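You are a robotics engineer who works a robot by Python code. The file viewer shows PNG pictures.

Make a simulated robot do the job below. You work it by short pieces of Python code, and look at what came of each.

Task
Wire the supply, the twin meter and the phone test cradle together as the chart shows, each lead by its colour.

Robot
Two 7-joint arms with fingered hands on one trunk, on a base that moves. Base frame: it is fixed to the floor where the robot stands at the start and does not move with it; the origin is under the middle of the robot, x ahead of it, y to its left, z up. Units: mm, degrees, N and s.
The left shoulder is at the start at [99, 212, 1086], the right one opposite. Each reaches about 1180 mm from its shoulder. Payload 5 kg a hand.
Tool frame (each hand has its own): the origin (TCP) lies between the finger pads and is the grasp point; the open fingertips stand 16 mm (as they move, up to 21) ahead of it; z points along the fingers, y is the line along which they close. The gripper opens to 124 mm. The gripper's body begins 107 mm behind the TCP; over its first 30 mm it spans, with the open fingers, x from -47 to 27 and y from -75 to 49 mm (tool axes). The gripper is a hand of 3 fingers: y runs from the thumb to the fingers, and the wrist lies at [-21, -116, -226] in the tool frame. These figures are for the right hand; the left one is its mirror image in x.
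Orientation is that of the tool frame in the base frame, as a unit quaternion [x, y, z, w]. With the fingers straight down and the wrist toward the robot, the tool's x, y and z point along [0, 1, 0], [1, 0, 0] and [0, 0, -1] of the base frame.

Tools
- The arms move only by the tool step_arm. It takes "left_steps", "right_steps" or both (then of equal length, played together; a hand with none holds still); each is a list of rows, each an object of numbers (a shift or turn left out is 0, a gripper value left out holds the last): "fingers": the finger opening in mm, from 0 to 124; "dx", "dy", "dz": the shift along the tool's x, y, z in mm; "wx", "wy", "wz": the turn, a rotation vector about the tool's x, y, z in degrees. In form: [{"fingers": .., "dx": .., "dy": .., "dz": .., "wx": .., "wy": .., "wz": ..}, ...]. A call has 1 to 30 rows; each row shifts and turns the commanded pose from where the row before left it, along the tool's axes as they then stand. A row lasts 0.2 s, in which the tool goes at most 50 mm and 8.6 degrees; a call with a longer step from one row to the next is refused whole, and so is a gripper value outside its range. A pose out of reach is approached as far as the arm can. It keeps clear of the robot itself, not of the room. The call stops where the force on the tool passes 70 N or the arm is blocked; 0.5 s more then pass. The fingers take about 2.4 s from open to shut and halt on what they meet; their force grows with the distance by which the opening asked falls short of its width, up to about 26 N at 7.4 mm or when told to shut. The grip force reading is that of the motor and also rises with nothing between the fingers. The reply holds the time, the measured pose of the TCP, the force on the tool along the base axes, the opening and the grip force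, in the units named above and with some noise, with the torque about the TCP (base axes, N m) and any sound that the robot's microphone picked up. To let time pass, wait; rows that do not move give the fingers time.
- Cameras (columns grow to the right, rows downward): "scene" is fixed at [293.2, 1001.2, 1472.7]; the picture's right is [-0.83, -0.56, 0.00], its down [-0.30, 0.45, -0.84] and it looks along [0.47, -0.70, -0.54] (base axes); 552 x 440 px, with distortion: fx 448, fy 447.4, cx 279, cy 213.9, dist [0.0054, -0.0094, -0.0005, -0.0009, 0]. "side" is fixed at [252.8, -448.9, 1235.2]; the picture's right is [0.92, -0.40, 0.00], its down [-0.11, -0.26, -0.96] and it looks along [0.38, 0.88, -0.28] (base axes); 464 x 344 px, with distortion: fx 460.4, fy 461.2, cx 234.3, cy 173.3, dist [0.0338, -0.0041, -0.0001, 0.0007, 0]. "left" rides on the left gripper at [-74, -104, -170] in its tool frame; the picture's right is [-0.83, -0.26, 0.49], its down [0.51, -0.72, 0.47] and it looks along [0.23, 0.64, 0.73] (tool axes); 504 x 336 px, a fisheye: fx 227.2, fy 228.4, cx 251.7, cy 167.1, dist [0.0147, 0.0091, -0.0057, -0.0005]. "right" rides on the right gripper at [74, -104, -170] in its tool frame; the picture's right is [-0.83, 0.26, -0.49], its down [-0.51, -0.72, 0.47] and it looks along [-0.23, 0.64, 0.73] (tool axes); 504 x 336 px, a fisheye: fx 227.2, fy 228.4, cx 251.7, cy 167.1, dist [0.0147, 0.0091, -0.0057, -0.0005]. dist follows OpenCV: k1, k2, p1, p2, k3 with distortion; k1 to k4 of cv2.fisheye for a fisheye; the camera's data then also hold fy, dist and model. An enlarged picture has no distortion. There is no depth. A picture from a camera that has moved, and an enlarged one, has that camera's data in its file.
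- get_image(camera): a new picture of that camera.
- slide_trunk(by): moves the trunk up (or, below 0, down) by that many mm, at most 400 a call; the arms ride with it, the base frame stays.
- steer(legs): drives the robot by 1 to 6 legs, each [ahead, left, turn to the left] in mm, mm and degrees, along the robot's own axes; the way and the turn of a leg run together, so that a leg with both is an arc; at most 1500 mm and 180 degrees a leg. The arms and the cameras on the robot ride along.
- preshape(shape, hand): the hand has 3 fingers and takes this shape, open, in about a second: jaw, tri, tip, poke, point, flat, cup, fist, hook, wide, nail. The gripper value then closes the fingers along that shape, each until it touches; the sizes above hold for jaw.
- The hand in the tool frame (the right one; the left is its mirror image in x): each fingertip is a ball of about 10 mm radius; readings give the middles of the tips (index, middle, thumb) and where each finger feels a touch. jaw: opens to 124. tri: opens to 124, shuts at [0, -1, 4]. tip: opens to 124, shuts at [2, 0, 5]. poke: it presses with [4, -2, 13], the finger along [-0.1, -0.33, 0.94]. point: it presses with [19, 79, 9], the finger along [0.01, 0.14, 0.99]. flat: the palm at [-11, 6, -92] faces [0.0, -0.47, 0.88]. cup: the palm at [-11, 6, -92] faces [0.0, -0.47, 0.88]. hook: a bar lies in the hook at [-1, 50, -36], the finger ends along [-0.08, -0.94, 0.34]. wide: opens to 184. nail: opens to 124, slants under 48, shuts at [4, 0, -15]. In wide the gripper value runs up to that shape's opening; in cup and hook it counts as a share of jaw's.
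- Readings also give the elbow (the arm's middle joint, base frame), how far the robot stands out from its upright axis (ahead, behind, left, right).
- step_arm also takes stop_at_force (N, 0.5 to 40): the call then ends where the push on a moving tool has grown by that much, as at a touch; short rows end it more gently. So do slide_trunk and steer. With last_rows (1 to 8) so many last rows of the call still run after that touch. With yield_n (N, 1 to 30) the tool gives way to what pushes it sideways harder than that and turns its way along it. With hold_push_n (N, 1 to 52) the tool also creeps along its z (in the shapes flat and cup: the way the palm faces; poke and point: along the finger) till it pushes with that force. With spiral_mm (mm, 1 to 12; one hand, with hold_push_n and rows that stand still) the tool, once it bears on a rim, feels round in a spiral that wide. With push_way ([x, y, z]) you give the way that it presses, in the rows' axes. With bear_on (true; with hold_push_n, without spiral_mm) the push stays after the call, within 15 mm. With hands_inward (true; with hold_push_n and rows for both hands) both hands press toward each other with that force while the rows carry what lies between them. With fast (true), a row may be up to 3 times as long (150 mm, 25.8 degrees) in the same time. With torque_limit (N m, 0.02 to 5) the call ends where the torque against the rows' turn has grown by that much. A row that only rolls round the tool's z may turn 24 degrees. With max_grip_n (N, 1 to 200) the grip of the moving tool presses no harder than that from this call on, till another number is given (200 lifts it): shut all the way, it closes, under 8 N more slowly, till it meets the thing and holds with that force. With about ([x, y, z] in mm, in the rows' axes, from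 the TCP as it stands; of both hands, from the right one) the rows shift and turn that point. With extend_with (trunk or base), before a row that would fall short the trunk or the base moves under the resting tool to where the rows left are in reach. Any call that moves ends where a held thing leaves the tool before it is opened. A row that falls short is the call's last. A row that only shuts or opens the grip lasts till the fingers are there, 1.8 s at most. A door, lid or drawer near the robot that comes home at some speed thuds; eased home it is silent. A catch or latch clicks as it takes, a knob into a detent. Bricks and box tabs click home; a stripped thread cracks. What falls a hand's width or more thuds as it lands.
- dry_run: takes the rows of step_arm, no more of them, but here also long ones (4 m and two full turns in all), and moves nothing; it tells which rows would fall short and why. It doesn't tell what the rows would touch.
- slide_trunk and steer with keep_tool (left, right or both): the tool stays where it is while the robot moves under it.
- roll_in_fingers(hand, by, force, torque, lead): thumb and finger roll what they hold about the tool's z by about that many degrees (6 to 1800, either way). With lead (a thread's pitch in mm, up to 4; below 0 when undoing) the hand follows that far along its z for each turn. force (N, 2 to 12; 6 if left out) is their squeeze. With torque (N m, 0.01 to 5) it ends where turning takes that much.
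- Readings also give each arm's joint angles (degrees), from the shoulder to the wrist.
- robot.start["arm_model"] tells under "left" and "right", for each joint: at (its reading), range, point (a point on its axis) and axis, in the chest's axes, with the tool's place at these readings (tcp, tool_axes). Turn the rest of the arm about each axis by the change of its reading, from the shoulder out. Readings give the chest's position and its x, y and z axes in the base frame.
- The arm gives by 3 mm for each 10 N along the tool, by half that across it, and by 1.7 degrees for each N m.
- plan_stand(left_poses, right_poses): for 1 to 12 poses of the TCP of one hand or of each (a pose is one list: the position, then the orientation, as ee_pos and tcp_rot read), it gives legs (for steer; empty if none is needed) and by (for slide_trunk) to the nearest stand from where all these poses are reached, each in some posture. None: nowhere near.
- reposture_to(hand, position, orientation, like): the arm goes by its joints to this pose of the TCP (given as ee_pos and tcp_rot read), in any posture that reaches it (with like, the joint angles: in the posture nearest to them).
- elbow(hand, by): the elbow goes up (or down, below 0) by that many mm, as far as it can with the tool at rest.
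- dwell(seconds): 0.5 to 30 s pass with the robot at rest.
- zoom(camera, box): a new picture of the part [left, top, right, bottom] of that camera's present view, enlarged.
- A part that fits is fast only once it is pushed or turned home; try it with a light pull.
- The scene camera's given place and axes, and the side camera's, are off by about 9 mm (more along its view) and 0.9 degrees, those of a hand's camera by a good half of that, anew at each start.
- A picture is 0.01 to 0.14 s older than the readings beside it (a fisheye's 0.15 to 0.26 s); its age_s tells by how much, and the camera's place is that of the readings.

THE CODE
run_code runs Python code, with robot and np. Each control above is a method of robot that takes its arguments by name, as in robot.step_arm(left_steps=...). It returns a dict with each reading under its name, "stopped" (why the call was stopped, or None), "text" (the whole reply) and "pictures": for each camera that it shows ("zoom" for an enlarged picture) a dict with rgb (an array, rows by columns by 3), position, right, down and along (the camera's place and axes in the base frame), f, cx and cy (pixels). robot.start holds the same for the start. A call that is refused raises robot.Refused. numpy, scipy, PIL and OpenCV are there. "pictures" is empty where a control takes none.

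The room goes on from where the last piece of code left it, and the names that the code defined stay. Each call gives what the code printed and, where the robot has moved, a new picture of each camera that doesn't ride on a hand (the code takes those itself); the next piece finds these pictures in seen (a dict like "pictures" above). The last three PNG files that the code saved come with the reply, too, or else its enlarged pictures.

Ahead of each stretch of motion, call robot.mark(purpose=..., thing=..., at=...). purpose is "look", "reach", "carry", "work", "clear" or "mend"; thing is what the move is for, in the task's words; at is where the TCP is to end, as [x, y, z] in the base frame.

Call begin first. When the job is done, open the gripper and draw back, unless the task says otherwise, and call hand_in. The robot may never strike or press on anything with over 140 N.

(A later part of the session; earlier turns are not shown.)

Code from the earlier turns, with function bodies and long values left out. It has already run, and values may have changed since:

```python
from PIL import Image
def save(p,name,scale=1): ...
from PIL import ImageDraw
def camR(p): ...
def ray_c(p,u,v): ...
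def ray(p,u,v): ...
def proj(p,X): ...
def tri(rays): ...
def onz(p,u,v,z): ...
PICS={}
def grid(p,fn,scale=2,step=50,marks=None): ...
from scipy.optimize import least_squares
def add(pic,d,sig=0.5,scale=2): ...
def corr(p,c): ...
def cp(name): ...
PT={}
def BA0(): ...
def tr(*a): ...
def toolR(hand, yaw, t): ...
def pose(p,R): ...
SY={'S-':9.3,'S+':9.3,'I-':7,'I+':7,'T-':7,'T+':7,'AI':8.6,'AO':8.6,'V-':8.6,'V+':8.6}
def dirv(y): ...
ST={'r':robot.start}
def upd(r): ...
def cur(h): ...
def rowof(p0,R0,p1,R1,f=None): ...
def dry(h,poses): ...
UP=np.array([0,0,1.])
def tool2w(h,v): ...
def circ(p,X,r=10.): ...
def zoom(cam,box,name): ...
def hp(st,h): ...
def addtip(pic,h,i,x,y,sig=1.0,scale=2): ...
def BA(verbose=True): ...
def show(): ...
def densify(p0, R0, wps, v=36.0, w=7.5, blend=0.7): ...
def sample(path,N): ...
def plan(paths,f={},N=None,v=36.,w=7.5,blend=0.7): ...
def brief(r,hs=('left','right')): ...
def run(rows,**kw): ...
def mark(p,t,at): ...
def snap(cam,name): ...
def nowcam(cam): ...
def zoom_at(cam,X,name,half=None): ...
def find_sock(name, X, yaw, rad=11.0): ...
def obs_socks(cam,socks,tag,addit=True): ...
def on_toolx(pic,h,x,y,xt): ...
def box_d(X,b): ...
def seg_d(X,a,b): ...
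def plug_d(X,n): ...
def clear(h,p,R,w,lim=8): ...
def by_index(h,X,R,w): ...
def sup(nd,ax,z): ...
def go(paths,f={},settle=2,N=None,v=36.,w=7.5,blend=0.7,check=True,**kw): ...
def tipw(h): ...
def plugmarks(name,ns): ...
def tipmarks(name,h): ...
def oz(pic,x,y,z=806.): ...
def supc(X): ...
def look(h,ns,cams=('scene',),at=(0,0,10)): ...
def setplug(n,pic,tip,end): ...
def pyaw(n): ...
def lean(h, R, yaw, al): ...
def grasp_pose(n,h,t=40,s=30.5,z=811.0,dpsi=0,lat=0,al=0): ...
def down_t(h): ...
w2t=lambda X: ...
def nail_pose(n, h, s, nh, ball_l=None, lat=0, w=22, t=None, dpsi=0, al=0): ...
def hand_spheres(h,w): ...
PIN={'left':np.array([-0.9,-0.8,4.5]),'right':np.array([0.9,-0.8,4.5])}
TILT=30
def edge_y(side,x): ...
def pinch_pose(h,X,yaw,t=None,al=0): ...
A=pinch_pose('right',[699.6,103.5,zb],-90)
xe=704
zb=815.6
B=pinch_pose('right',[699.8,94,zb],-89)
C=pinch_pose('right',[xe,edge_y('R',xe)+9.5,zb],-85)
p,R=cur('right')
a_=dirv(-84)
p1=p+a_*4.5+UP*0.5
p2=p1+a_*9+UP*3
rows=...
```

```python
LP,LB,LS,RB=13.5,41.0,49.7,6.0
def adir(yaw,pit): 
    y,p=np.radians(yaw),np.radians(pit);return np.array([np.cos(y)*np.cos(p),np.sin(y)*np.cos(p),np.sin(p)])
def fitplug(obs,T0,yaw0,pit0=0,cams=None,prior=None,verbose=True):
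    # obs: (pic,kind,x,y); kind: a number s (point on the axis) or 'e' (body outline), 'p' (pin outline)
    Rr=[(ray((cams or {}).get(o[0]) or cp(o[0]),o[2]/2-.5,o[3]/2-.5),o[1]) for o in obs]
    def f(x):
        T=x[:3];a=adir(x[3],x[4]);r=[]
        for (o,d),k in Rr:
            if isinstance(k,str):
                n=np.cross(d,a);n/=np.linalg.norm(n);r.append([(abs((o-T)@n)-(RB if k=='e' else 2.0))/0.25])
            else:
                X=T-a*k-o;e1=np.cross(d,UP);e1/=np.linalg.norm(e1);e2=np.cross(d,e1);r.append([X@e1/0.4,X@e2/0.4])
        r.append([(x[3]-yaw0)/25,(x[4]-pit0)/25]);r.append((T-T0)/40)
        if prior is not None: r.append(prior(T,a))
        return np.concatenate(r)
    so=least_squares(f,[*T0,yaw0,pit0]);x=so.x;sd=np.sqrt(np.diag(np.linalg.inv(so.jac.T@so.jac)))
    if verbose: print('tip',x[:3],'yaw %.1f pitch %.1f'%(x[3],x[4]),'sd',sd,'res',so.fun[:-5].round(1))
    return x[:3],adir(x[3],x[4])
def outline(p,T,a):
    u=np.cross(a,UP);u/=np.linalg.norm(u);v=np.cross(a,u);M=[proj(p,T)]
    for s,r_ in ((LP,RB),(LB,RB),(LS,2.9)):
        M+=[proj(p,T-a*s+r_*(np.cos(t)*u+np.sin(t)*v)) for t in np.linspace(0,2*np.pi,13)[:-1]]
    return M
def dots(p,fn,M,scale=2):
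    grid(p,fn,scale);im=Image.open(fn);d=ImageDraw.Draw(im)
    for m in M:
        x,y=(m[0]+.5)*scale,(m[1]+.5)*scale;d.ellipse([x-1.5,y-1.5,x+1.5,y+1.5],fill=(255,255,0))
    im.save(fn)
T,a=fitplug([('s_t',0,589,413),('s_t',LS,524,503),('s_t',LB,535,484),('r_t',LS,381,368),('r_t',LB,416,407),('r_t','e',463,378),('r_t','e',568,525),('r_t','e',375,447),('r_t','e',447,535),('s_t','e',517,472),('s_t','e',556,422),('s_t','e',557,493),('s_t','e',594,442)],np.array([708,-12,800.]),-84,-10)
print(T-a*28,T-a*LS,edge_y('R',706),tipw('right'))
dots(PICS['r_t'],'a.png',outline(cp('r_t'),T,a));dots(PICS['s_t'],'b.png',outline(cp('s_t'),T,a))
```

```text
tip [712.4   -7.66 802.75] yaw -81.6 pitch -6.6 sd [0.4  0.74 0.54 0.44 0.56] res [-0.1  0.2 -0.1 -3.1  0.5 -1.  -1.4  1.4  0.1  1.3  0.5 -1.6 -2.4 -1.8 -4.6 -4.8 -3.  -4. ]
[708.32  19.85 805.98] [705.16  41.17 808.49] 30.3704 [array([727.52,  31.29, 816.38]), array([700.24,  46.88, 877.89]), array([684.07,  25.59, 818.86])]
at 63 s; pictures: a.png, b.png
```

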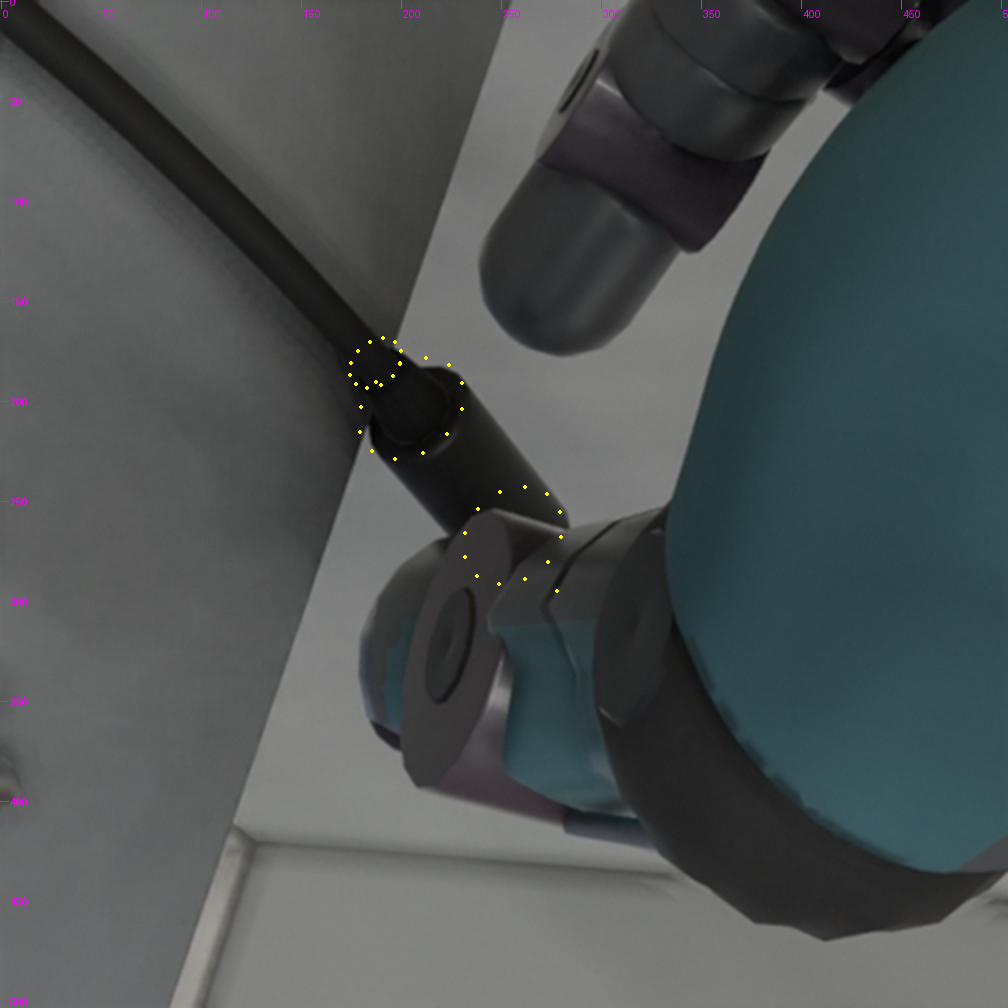

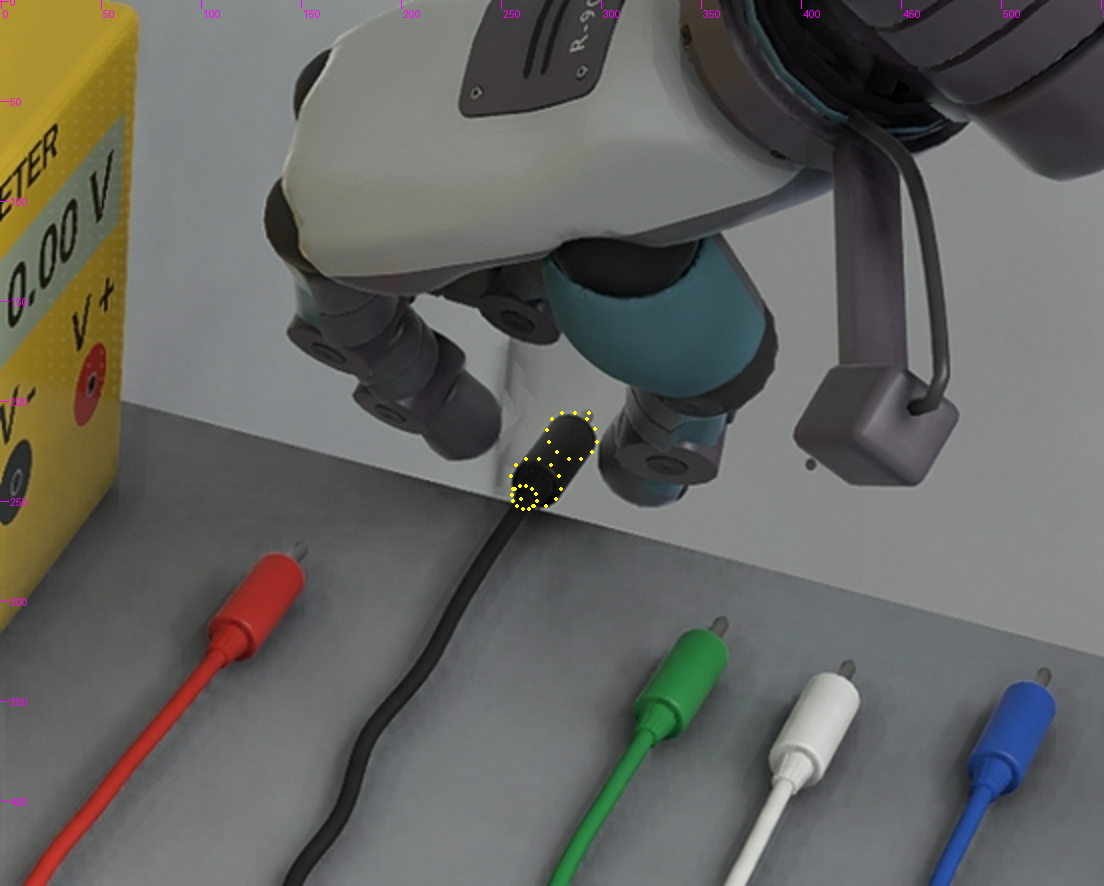

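```python
RB=5.5
def edge_prior(side):
    def g(T,a):
        s=(T[1]-edge_y(side,T[0]))/(a[1]-0.122*a[0])+1.0
        X=T-a*s;return np.array([(X[2]-(805.4 if s<LB else 803.6))/0.4])
    return g
ob=[('s_t',0,589,413),('s_t',LS,524,503),('s_t',LB,535,484),('r_t',LS,381,368),('r_t',LB,416,407),('r_t','e',463,378),('r_t','e',568,525),('r_t','e',375,447),('r_t','e',447,535)]
T,a=fitplug(ob,np.array([708,-12,800.]),-84,-10,prior=lambda T,a:np.array([((T-a*39.5)[2]-805.3)/0.4]))
X=T-a*28;print(X,edge_y('R',X[0])-X[1],T-a*LB)
PIN={'left':np.array([-1.1,-0.8,4.5]),'right':np.array([1.4,-0.7,4.5])}
yw=np.degrees(np.arctan2(a[1],a[0]))
P_=pinch_pose('right',X-UP*1.0,yw-2.5,al=0)
print(P_[0],cur('right')[0])
mark('reach','black lead, right plug',P_[0])
r=go({'right':[(P_[0]+UP*7+a*1,P_[1]),P_]},v=6,blend=0.4,stop_at_force=4)
print(cur('right')[0]-P_[0],tipw('right'))
look('right',[],at=(0,0,10))
```

```text
tip [713.54  -9.79 801.62] yaw -82.1 pitch -6.0 sd [0.41 0.53 0.46 0.51 0.54] res [-0.7 -0.6 -1.6 -2.9 -0.9 -0.9 -0.9  1.1  0.6  1.   2.8  0.5 -0.1  0.5  0.1]
[709.69  17.79 804.54] 13.022112776302567 [707.91  30.6  805.89]
[710.29  18.89 808.13] [706.4  29.6 822.3]
t 64.4 stopped None
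  right [711.7, 18.3, 806.8] F [1.1, 0.4, -0.1] T [-0.01, 0.0, -0.01] w 20.5 g 0.0 [[2.7, 21.2, 5.2], [-12.5, -4.7, -57.0], [0.1, -22.6, 4.0]]
   ['left_mean force: [0.21, -0.11, -0.06]', 'right_mean force: [0.15, 0.12, 0.15]', "right joints allow a turn about the tool's z of: [110.0, -230.0]"]
[ 1.41 -0.59 -1.33] [array([732.82,  19.99, 800.88]), array([705.54,  35.58, 862.39]), array([689.37,  14.29, 803.36])]
at 64 s; pictures: scene, side, a.png, b.png
```

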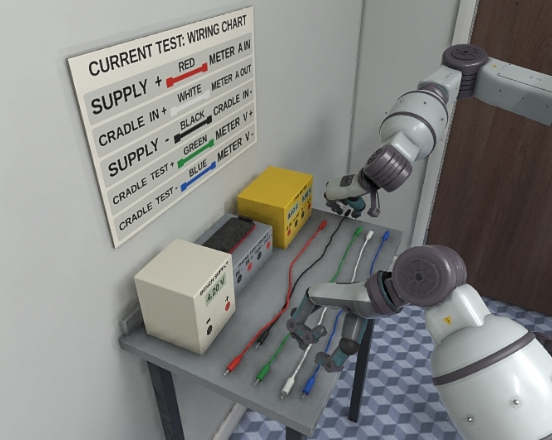

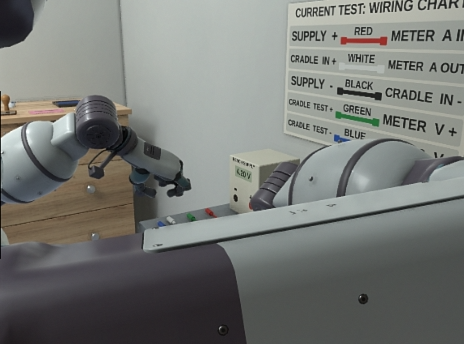

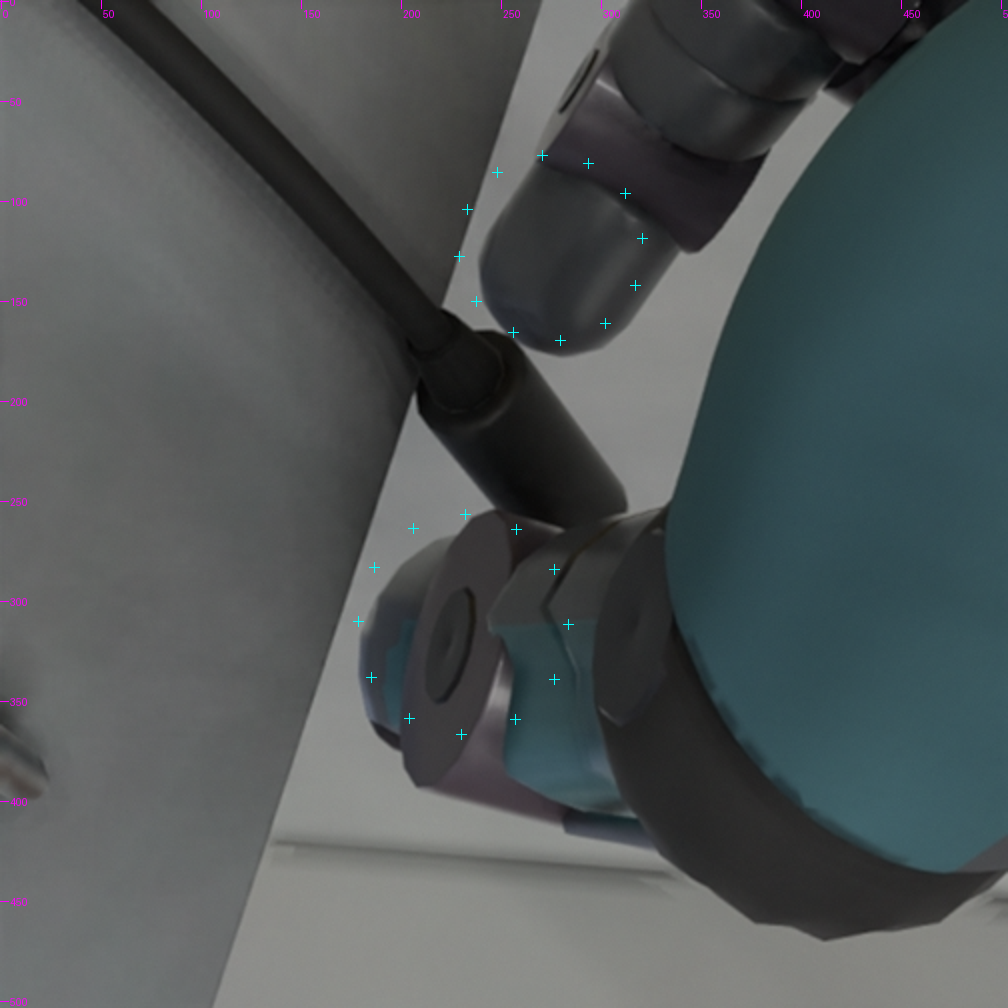

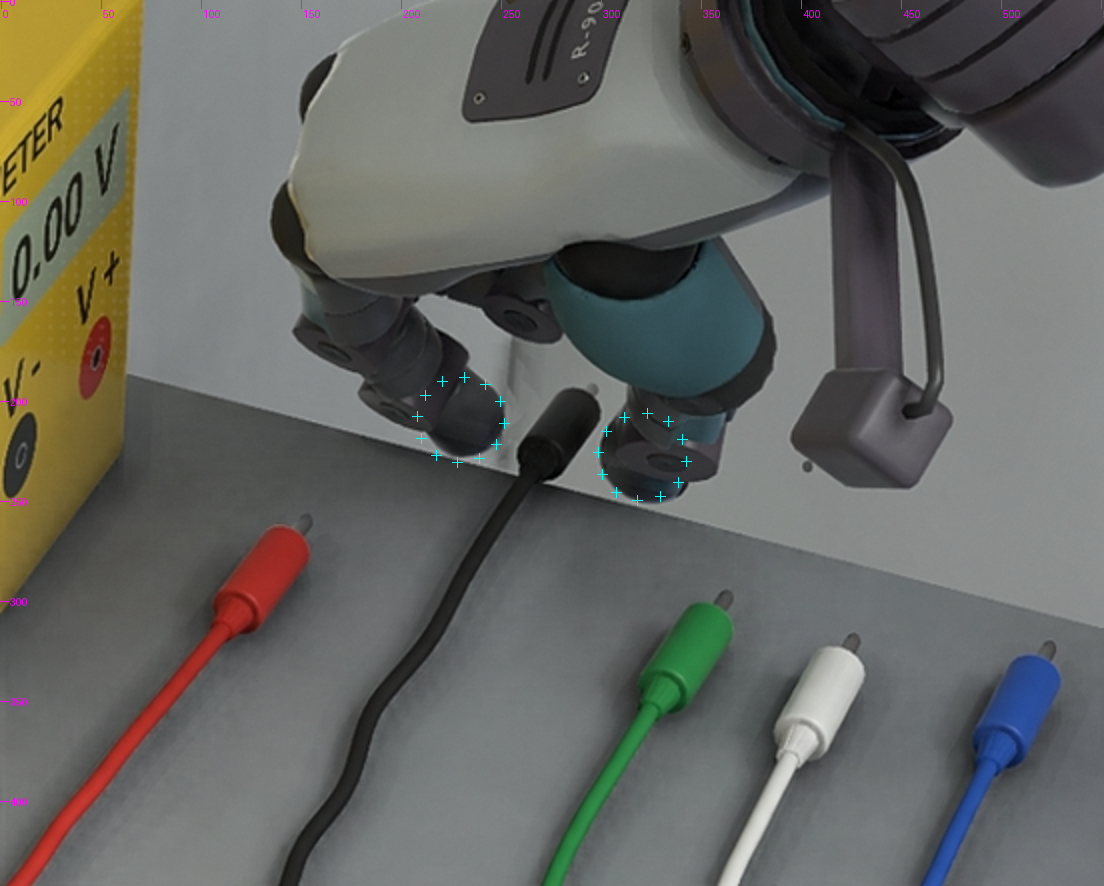

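```python
mark('reach','black lead, right plug',cur('right')[0])
r=run({'right_steps':[{'fingers':0.0},{'dx':0.0},{'dx':0.0},{'dx':0.0}]},max_grip_n=15)
print(tipw('right'))
look('right',[],at=(0,0,10))
```

```text
t 66.1 stopped None
  right [711.7, 18.3, 806.8] F [0.5, 0.1, 1.1] T [-0.03, 0.0, 0.04] w 6.1 g 15.3 [[3.2, 13.3, 5.0], [-13.3, -3.4, -66.6], [0.1, -13.1, 2.4]]
   ['left_mean force: [0.02, -0.13, 0.05]', 'right_mean force: [-0.07, -0.08, -0.01]', 'right_touch: [[1.8, 6.9, 4.5], -, [-0.4, -5.0, 2.4]]', "right joints allow a turn about the tool's z of: [110.0, -230.0]"]
[array([724.9 ,  19.79, 800.83]), array([706.48,  39.81, 871.1 ]), array([698.75,  15.97, 804.71])]
at 66 s; pictures: scene, side, a.png, b.png
```

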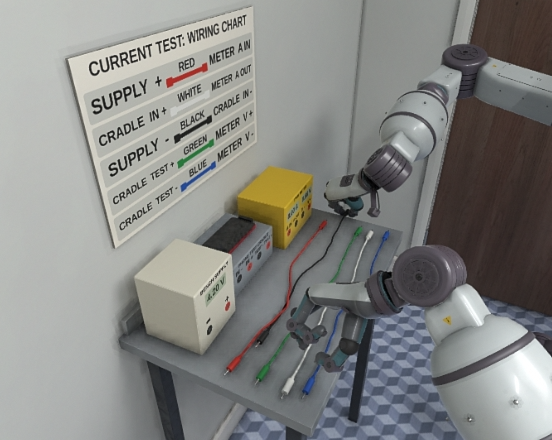

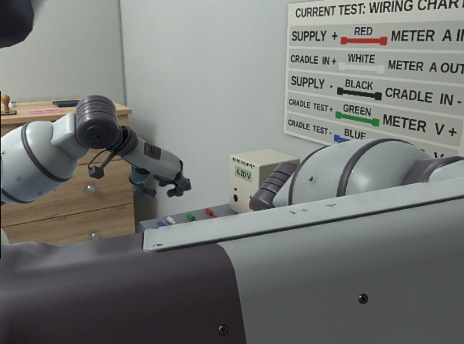

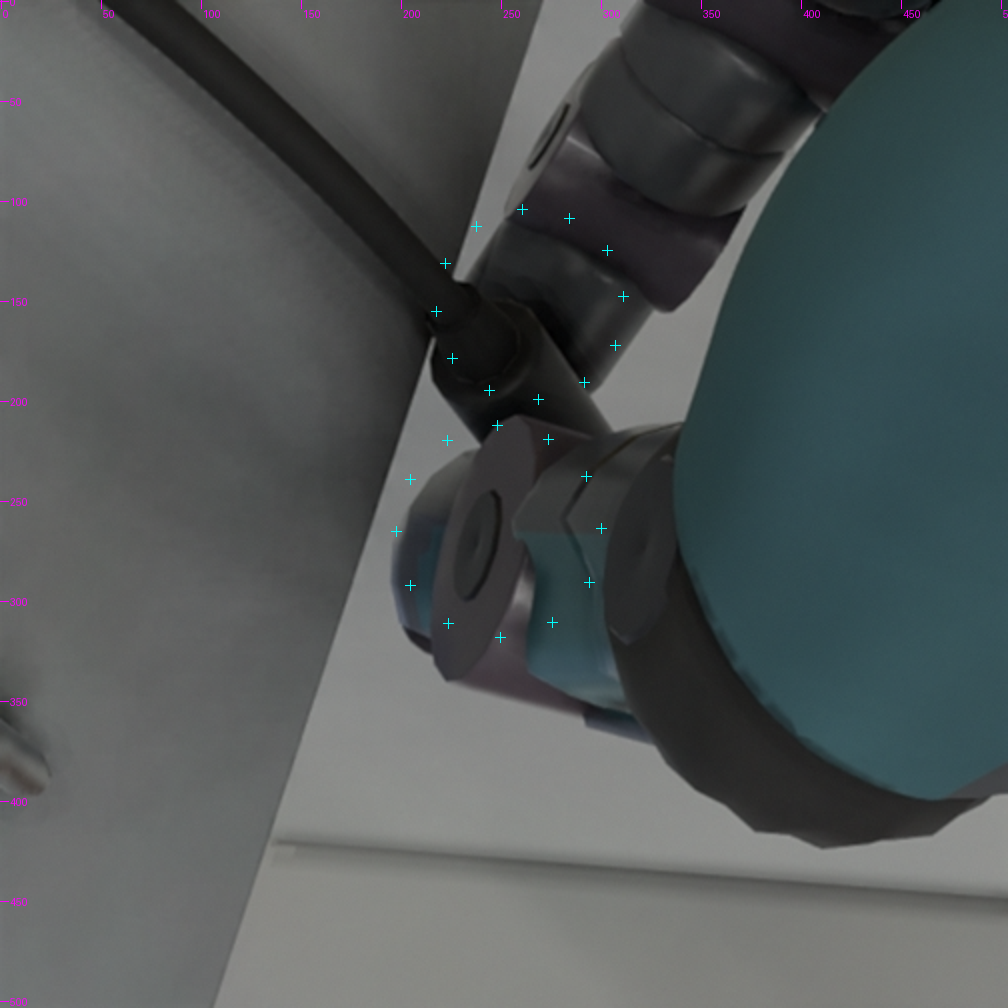

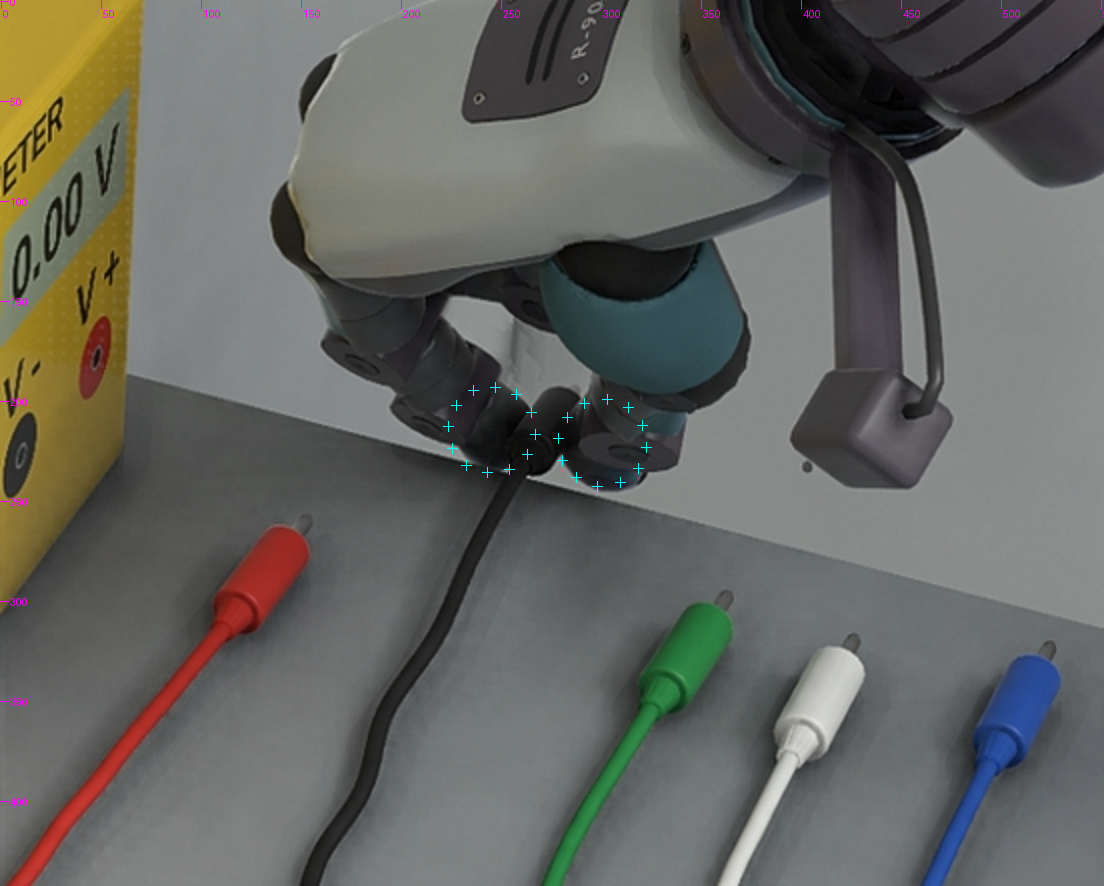

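```python
def sock_pose(h,s,gap,t=36,dy=-2.5,sp=28,al=0):
    # pin tip 'gap' mm before the panel
    X=PT[s]-dirv(SY[s])*(sp+gap)
    return pinch_pose(h,X,SY[s]+(dy if h=='right' else -dy),t,al)
p,R=cur('right')
W=[(p+UP*35,R,12),pinch_pose('right',[697,110,890],-60,32),pinch_pose('right',[685,270,900],-15,34),pinch_pose('right',[690,395,865],3,36),sock_pose('right','I-',22)+(14,)]
mark('carry','black lead, right plug',W[-1][0])
r=go({'right':W},v=28,w=6,blend=1.0)
print(cur('right')[0]-W[-1][0])
look('right',[],('scene','left'),at=(-10,0,10))
```

```text
t 71.8 stopped None
  right [709.2, 425.0, 844.9] F [-0.4, -0.4, -0.8] T [0.03, -0.02, -0.01] w 0.1 g 15.4 [[4.4, 6.6, 3.8], [-12.5, -2.6, -71.0], [-1.3, -7.1, 3.2]]
   ['left_mean force: [-0.05, 0.02, -0.12]', 'right_mean force: [-0.09, -0.16, -0.18]', 'right_touch: [[3.0, 8.2, -15.0], -, -]', "right joints allow a turn about the tool's z of: [110.0, -80.0]"]
[-2.95 -0.42  0.64]
at 72 s; pictures: scene, side, a.png, b.png, c.png
```

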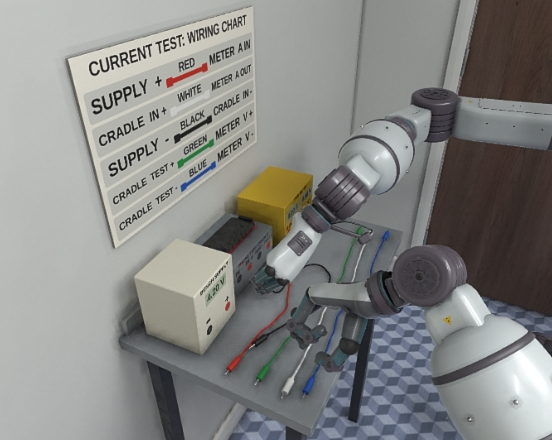

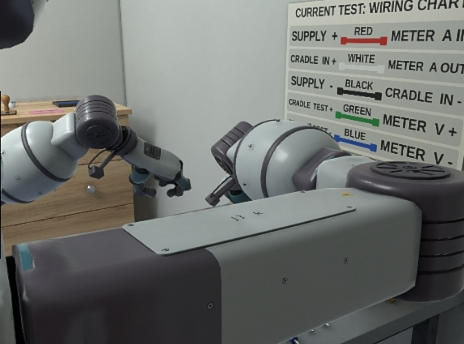

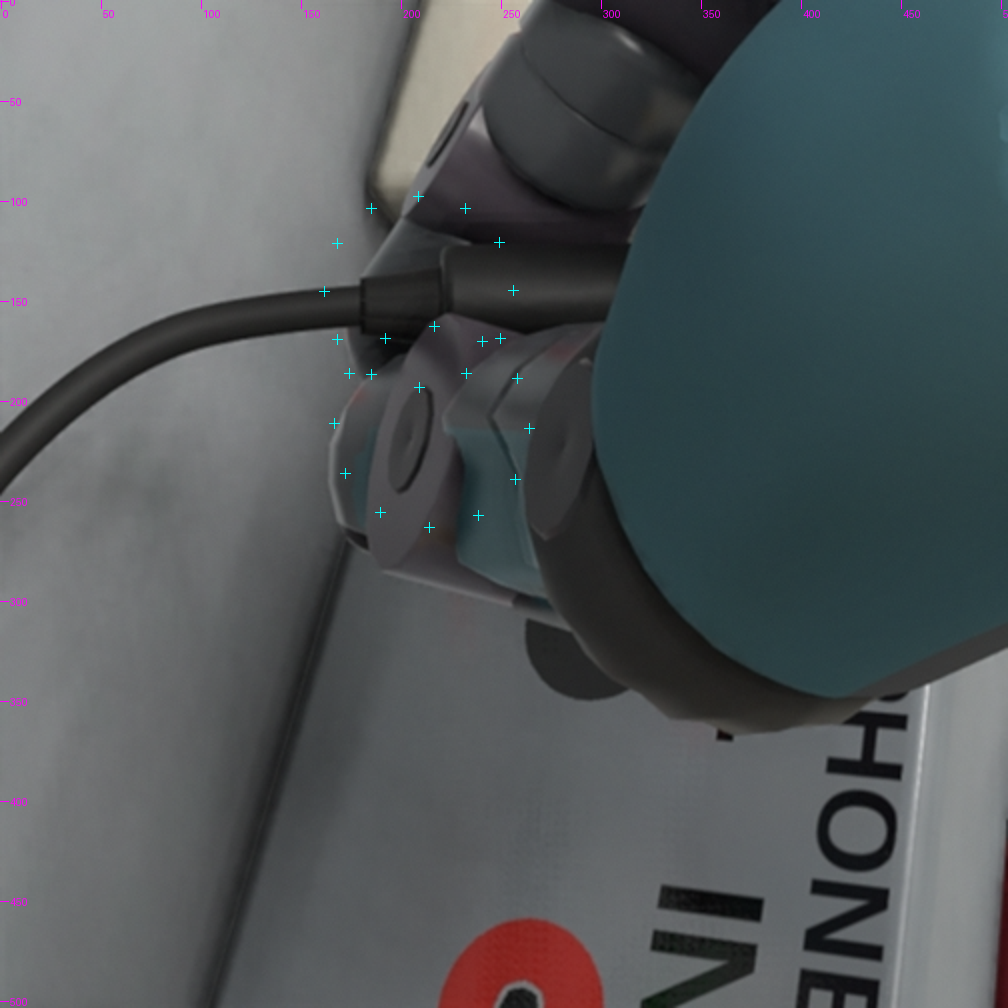

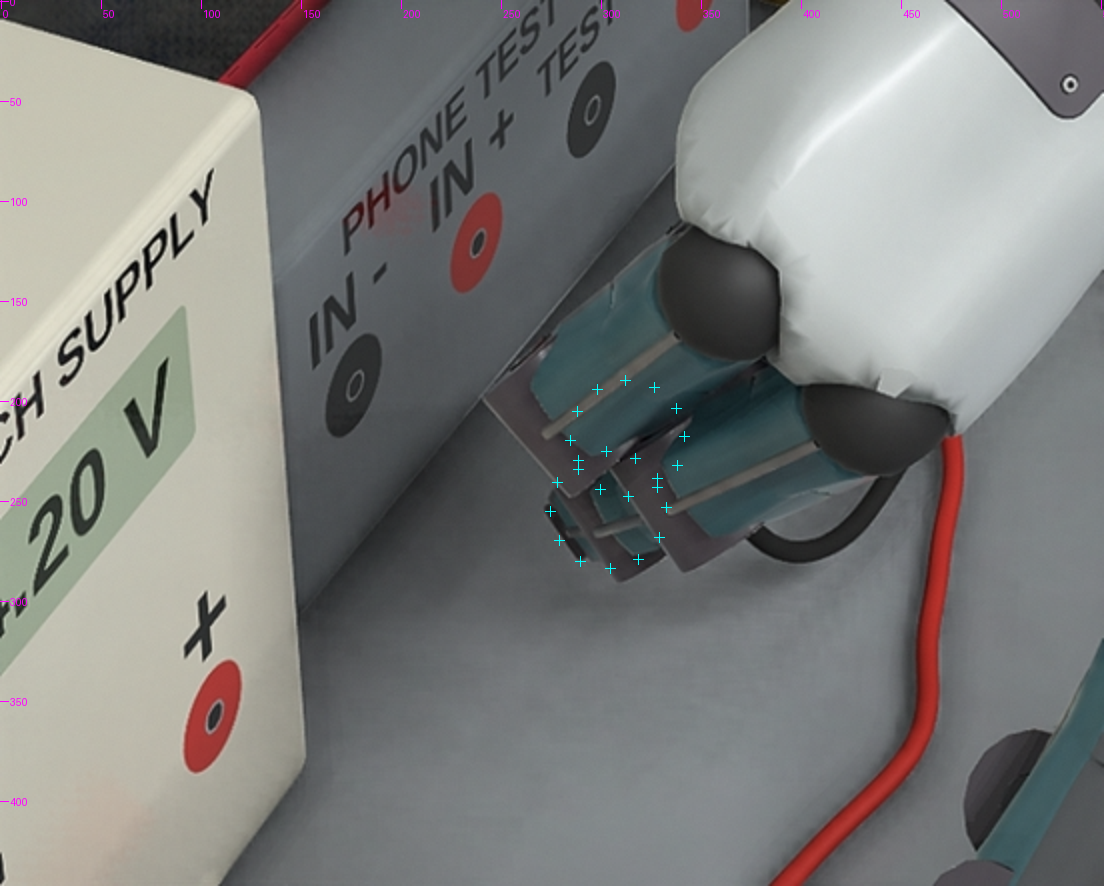

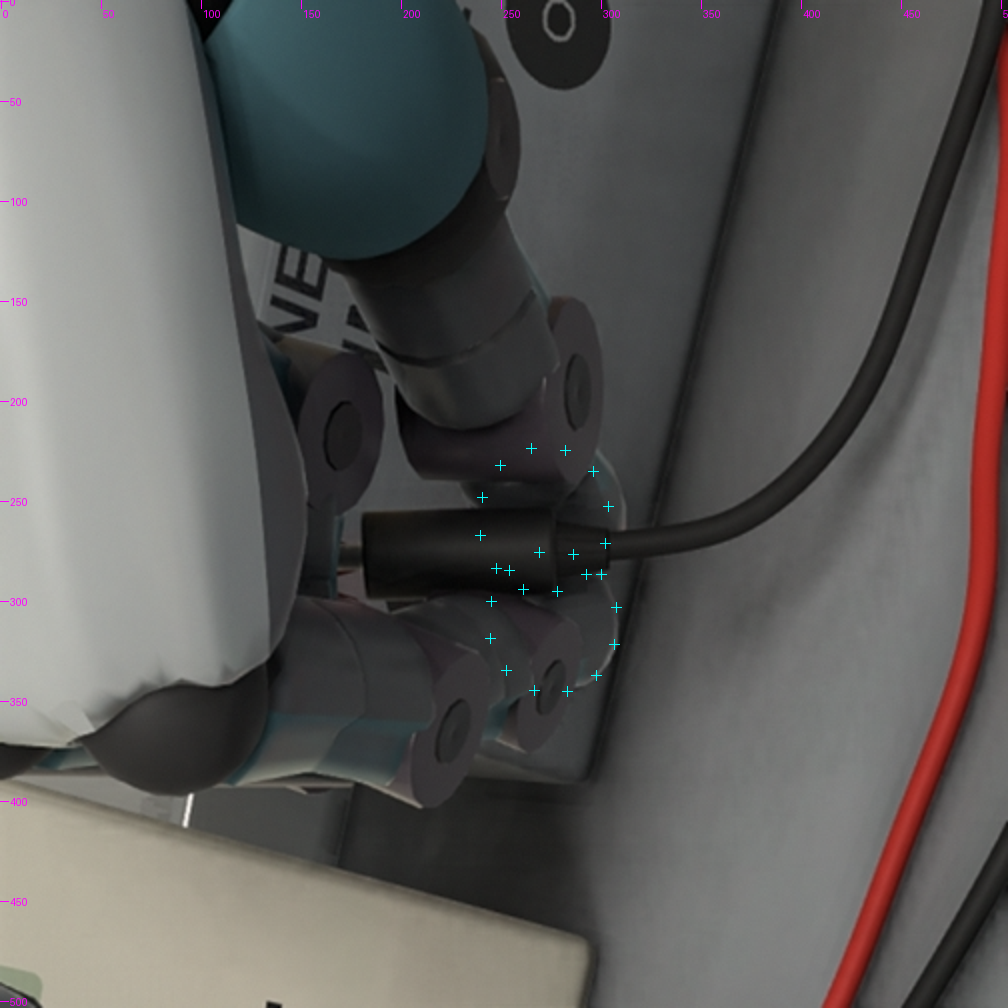

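```python
a=snap('left','l_f');save(a,'a.png',2)
b=zoom('scene',[200,200,400,410],'s_t');grid(b,'b.png')
c=snap('right','r_f');save(c,'c.png',2)
print(ST['r']['text'])
```

```text
t: 71.8
left_ee_pos: [522.2, 560.6, 880.4]
left_tcp_rot: [0.77, 0.561, 0.243, -0.182]
left_force: [-0.1, -0.4, -0.2]
left_mean force: [-0.05, 0.02, -0.12]
left_wrist_torque: [0.0, 0.0, -0.02]
left_gripper_width: 24.0
left_finger_force: 0.1
left_shape: nail
left_fingertips: [[-5.4, 21.9, -14.6], [13.2, -5.6, -56.8], [-3.3, -21.5, -17.3]]
left_joint angles: [10.7, 57.2, 44.3, 138.8, 46.1, -83.6, -11.2]
left_elbow: [20.0, 626.5, 854.6]
right_ee_pos: [709.2, 425.0, 844.9]
right_tcp_rot: [-0.039, 0.95, 0.015, 0.309]
right_force: [-0.4, -0.4, -0.8]
right_mean force: [-0.09, -0.16, -0.18]
right_wrist_torque: [0.03, -0.02, -0.01]
right_gripper_width: 0.1
right_finger_force: 15.4
right_shape: tip
right_fingertips: [[4.4, 6.6, 3.8], [-12.5, -2.6, -71.0], [-1.3, -7.1, 3.2]]
right_touch: [[3.0, 8.2, -15.0], -, -]
right_joint angles: [124.6, -4.1, -93.3, 86.6, 53.3, -48.0, -1.6]
right_elbow: [574.8, -140.0, 1063.3]
right joints allow a turn about the tool's z of: [110.0, -80.0]
trunk travel left (down, up): [-273.0, 290.0]
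robot x, y, heading: [0.1, 0.8, -0.1]
stands out: [731.0, 298.0, 718.0, 282.0]
chest position: [83.1, -0.2, 1095.1]
chest axes: [[0.8056, 0.0001, -0.5925], [0.0, 1.0, 0.0001], [0.5925, -0.0001, 0.8056]]
at 72 s; pictures: a.png, b.png, c.png
```

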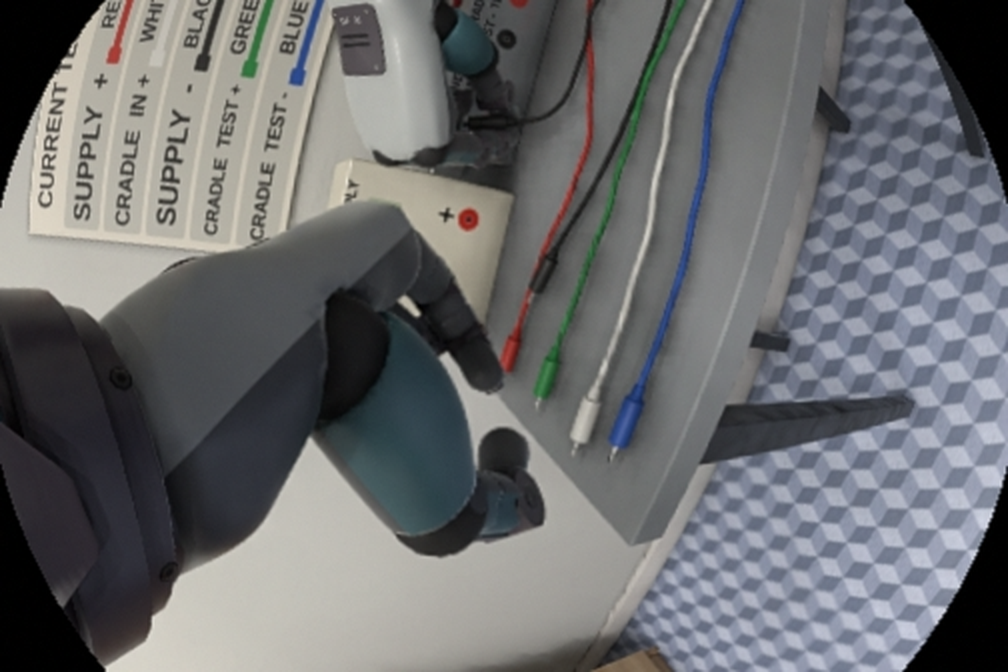

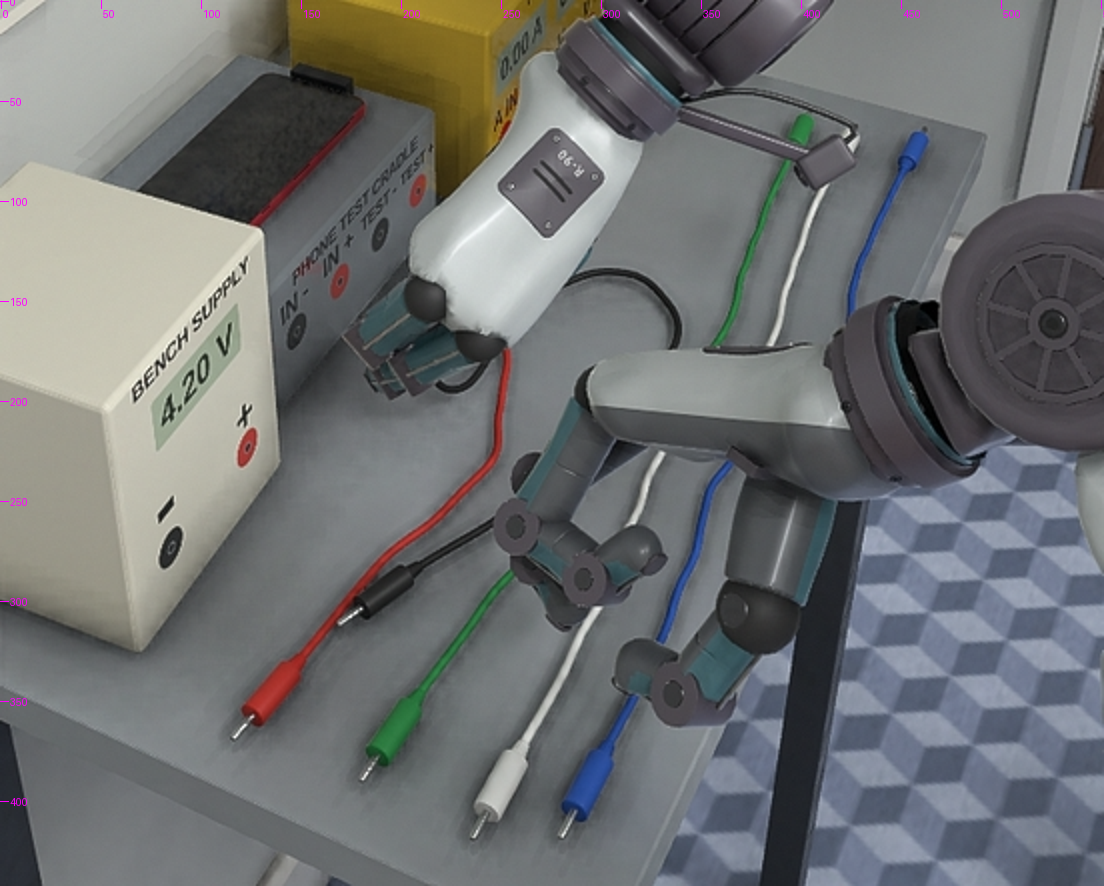

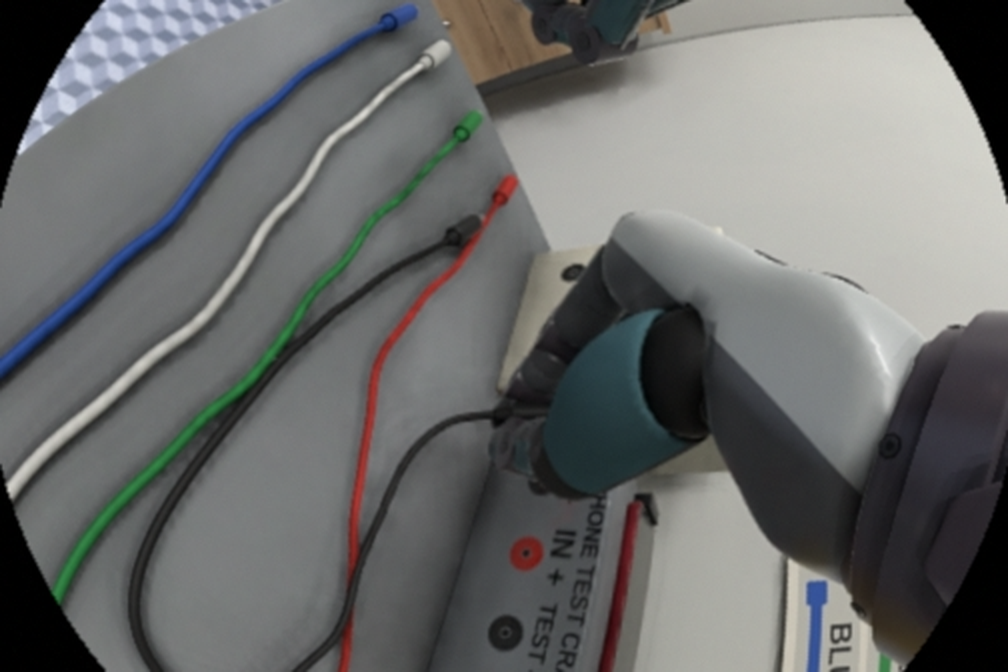

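```python
p,R=cur('right')
def on_plane_t(pic,h,x,y,P0,nrm):
    p,R=hp(PICS[pic]['st'],h);o,d=ray(cp(pic),x/2-.5,y/2-.5);o=R.T@(o-p);d=R.T@d
    return o+d*((np.array(P0)-o)@nrm)/(d@nrm)
nr=np.array([0,-0.47,0.88])
for nm,x,y in (('-x knuckle',411,262),('-x',440,195),('-x',480,150),('-x',515,115),('-x',527,70),('+x knuckle',507,345),('+x',560,290),('+x',595,250),('+x',625,200),('+x',642,150),('midPIP',343,338),('idxPIP',437,387)):
    print(nm,on_plane_t('s_t','right',x,y,[0,40,-100] if 'PIP' not in nm else [0,40,-37],nr))
def toolK(h,yaw,t): return toolR('left' if h=='right' else 'right',yaw,t)
for h,socks in (('left',['I-','AI','V+']),('right',['S-','S+','I+','T+'])):
    for s in socks:
        Rq=toolK(h,SY[s],5);q=PT[s]-dirv(SY[s])*24-Rq@np.array([4.3*(1 if h=='right' else -1),0,-6])
        print(h,s,robot.plan_stand(**{h+'_poses':[pose(q,Rq)]})['text'].replace('\n',' '))
```

```text
-x knuckle [ -31.41   36.83 -101.69]
-x [ -43.07    9.25 -116.42]
-x [ -44.42  -15.77 -129.78]
-x [ -44.22  -36.79 -141.01]
-x [ -54.85  -54.17 -150.3 ]
+x knuckle [  24.96   32.96 -103.76]
+x [  25.59    1.76 -120.42]
+x [  24.88  -20.42 -132.27]
+x [  19.32  -44.55 -145.16]
+x [   9.25  -65.14 -156.15]
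midPIP [-26.62  41.55 -36.17]
idxPIP [ 20.98  28.16 -43.33]
left I- legs: [] by: -100.0
left AI legs: [] by: -100.0
left V+ legs: [] by: -100.0
right S- legs: [[150.0, 300.0, 0.0]] by: 0.0
right S+ legs: [[150.0, 225.0, 0.0]] by: 0.0
right I+ legs: [[150.0, 150.0, 0.0]] by: 0.0
right T+ legs: [[75.0, 75.0, 0.0]] by: -100.0
at 72 s; pictures: scene, side
```

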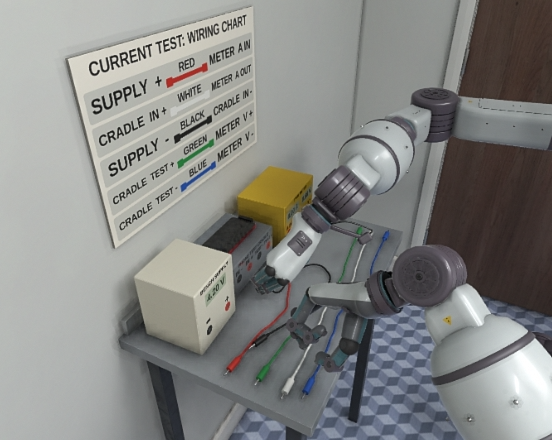

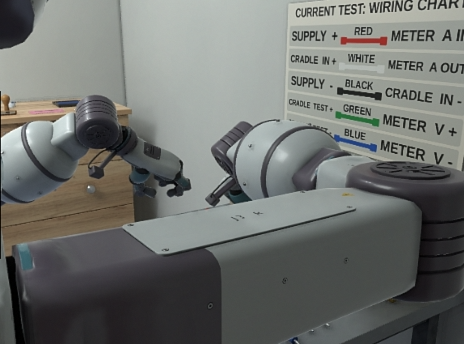

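```python
p,R=cur('right')
W=[pinch_pose('right',[695,380,855],-5,30),pinch_pose('right',[690,270,855],-40,18),pinch_pose('right',[686,185,840],-72,5),pinch_pose('right',[686,160,824],-78,1e-3)+(14,)]
mark('mend','black lead, right plug',W[-1][0])
r=go({'right':W},v=26,w=6,blend=1.0)
look('right',[],('scene',),at=(-10,0,-10))
c=zoom('scene',[200,200,400,410],'s_t2');grid(c,'c.png')
```

```text
t 75.9 stopped None
  right [686.9, 159.2, 830.3] F [0.5, -0.3, -0.9] T [-0.02, -0.02, -0.03] w 0.1 g 15.2 [[4.4, 6.6, 3.8], [-12.5, -2.6, -71.0], [-1.3, -7.1, 3.2]]
   ['left_mean force: [0.12, 0.14, -0.03]', 'right_mean force: [-0.03, -0.07, -0.1]', 'right_touch: [[3.0, 7.8, -14.7], -, -]', "right joints allow a turn about the tool's z of: [100.0, -230.0]"]
at 76 s; pictures: scene, side, a.png, b.png, c.png
```

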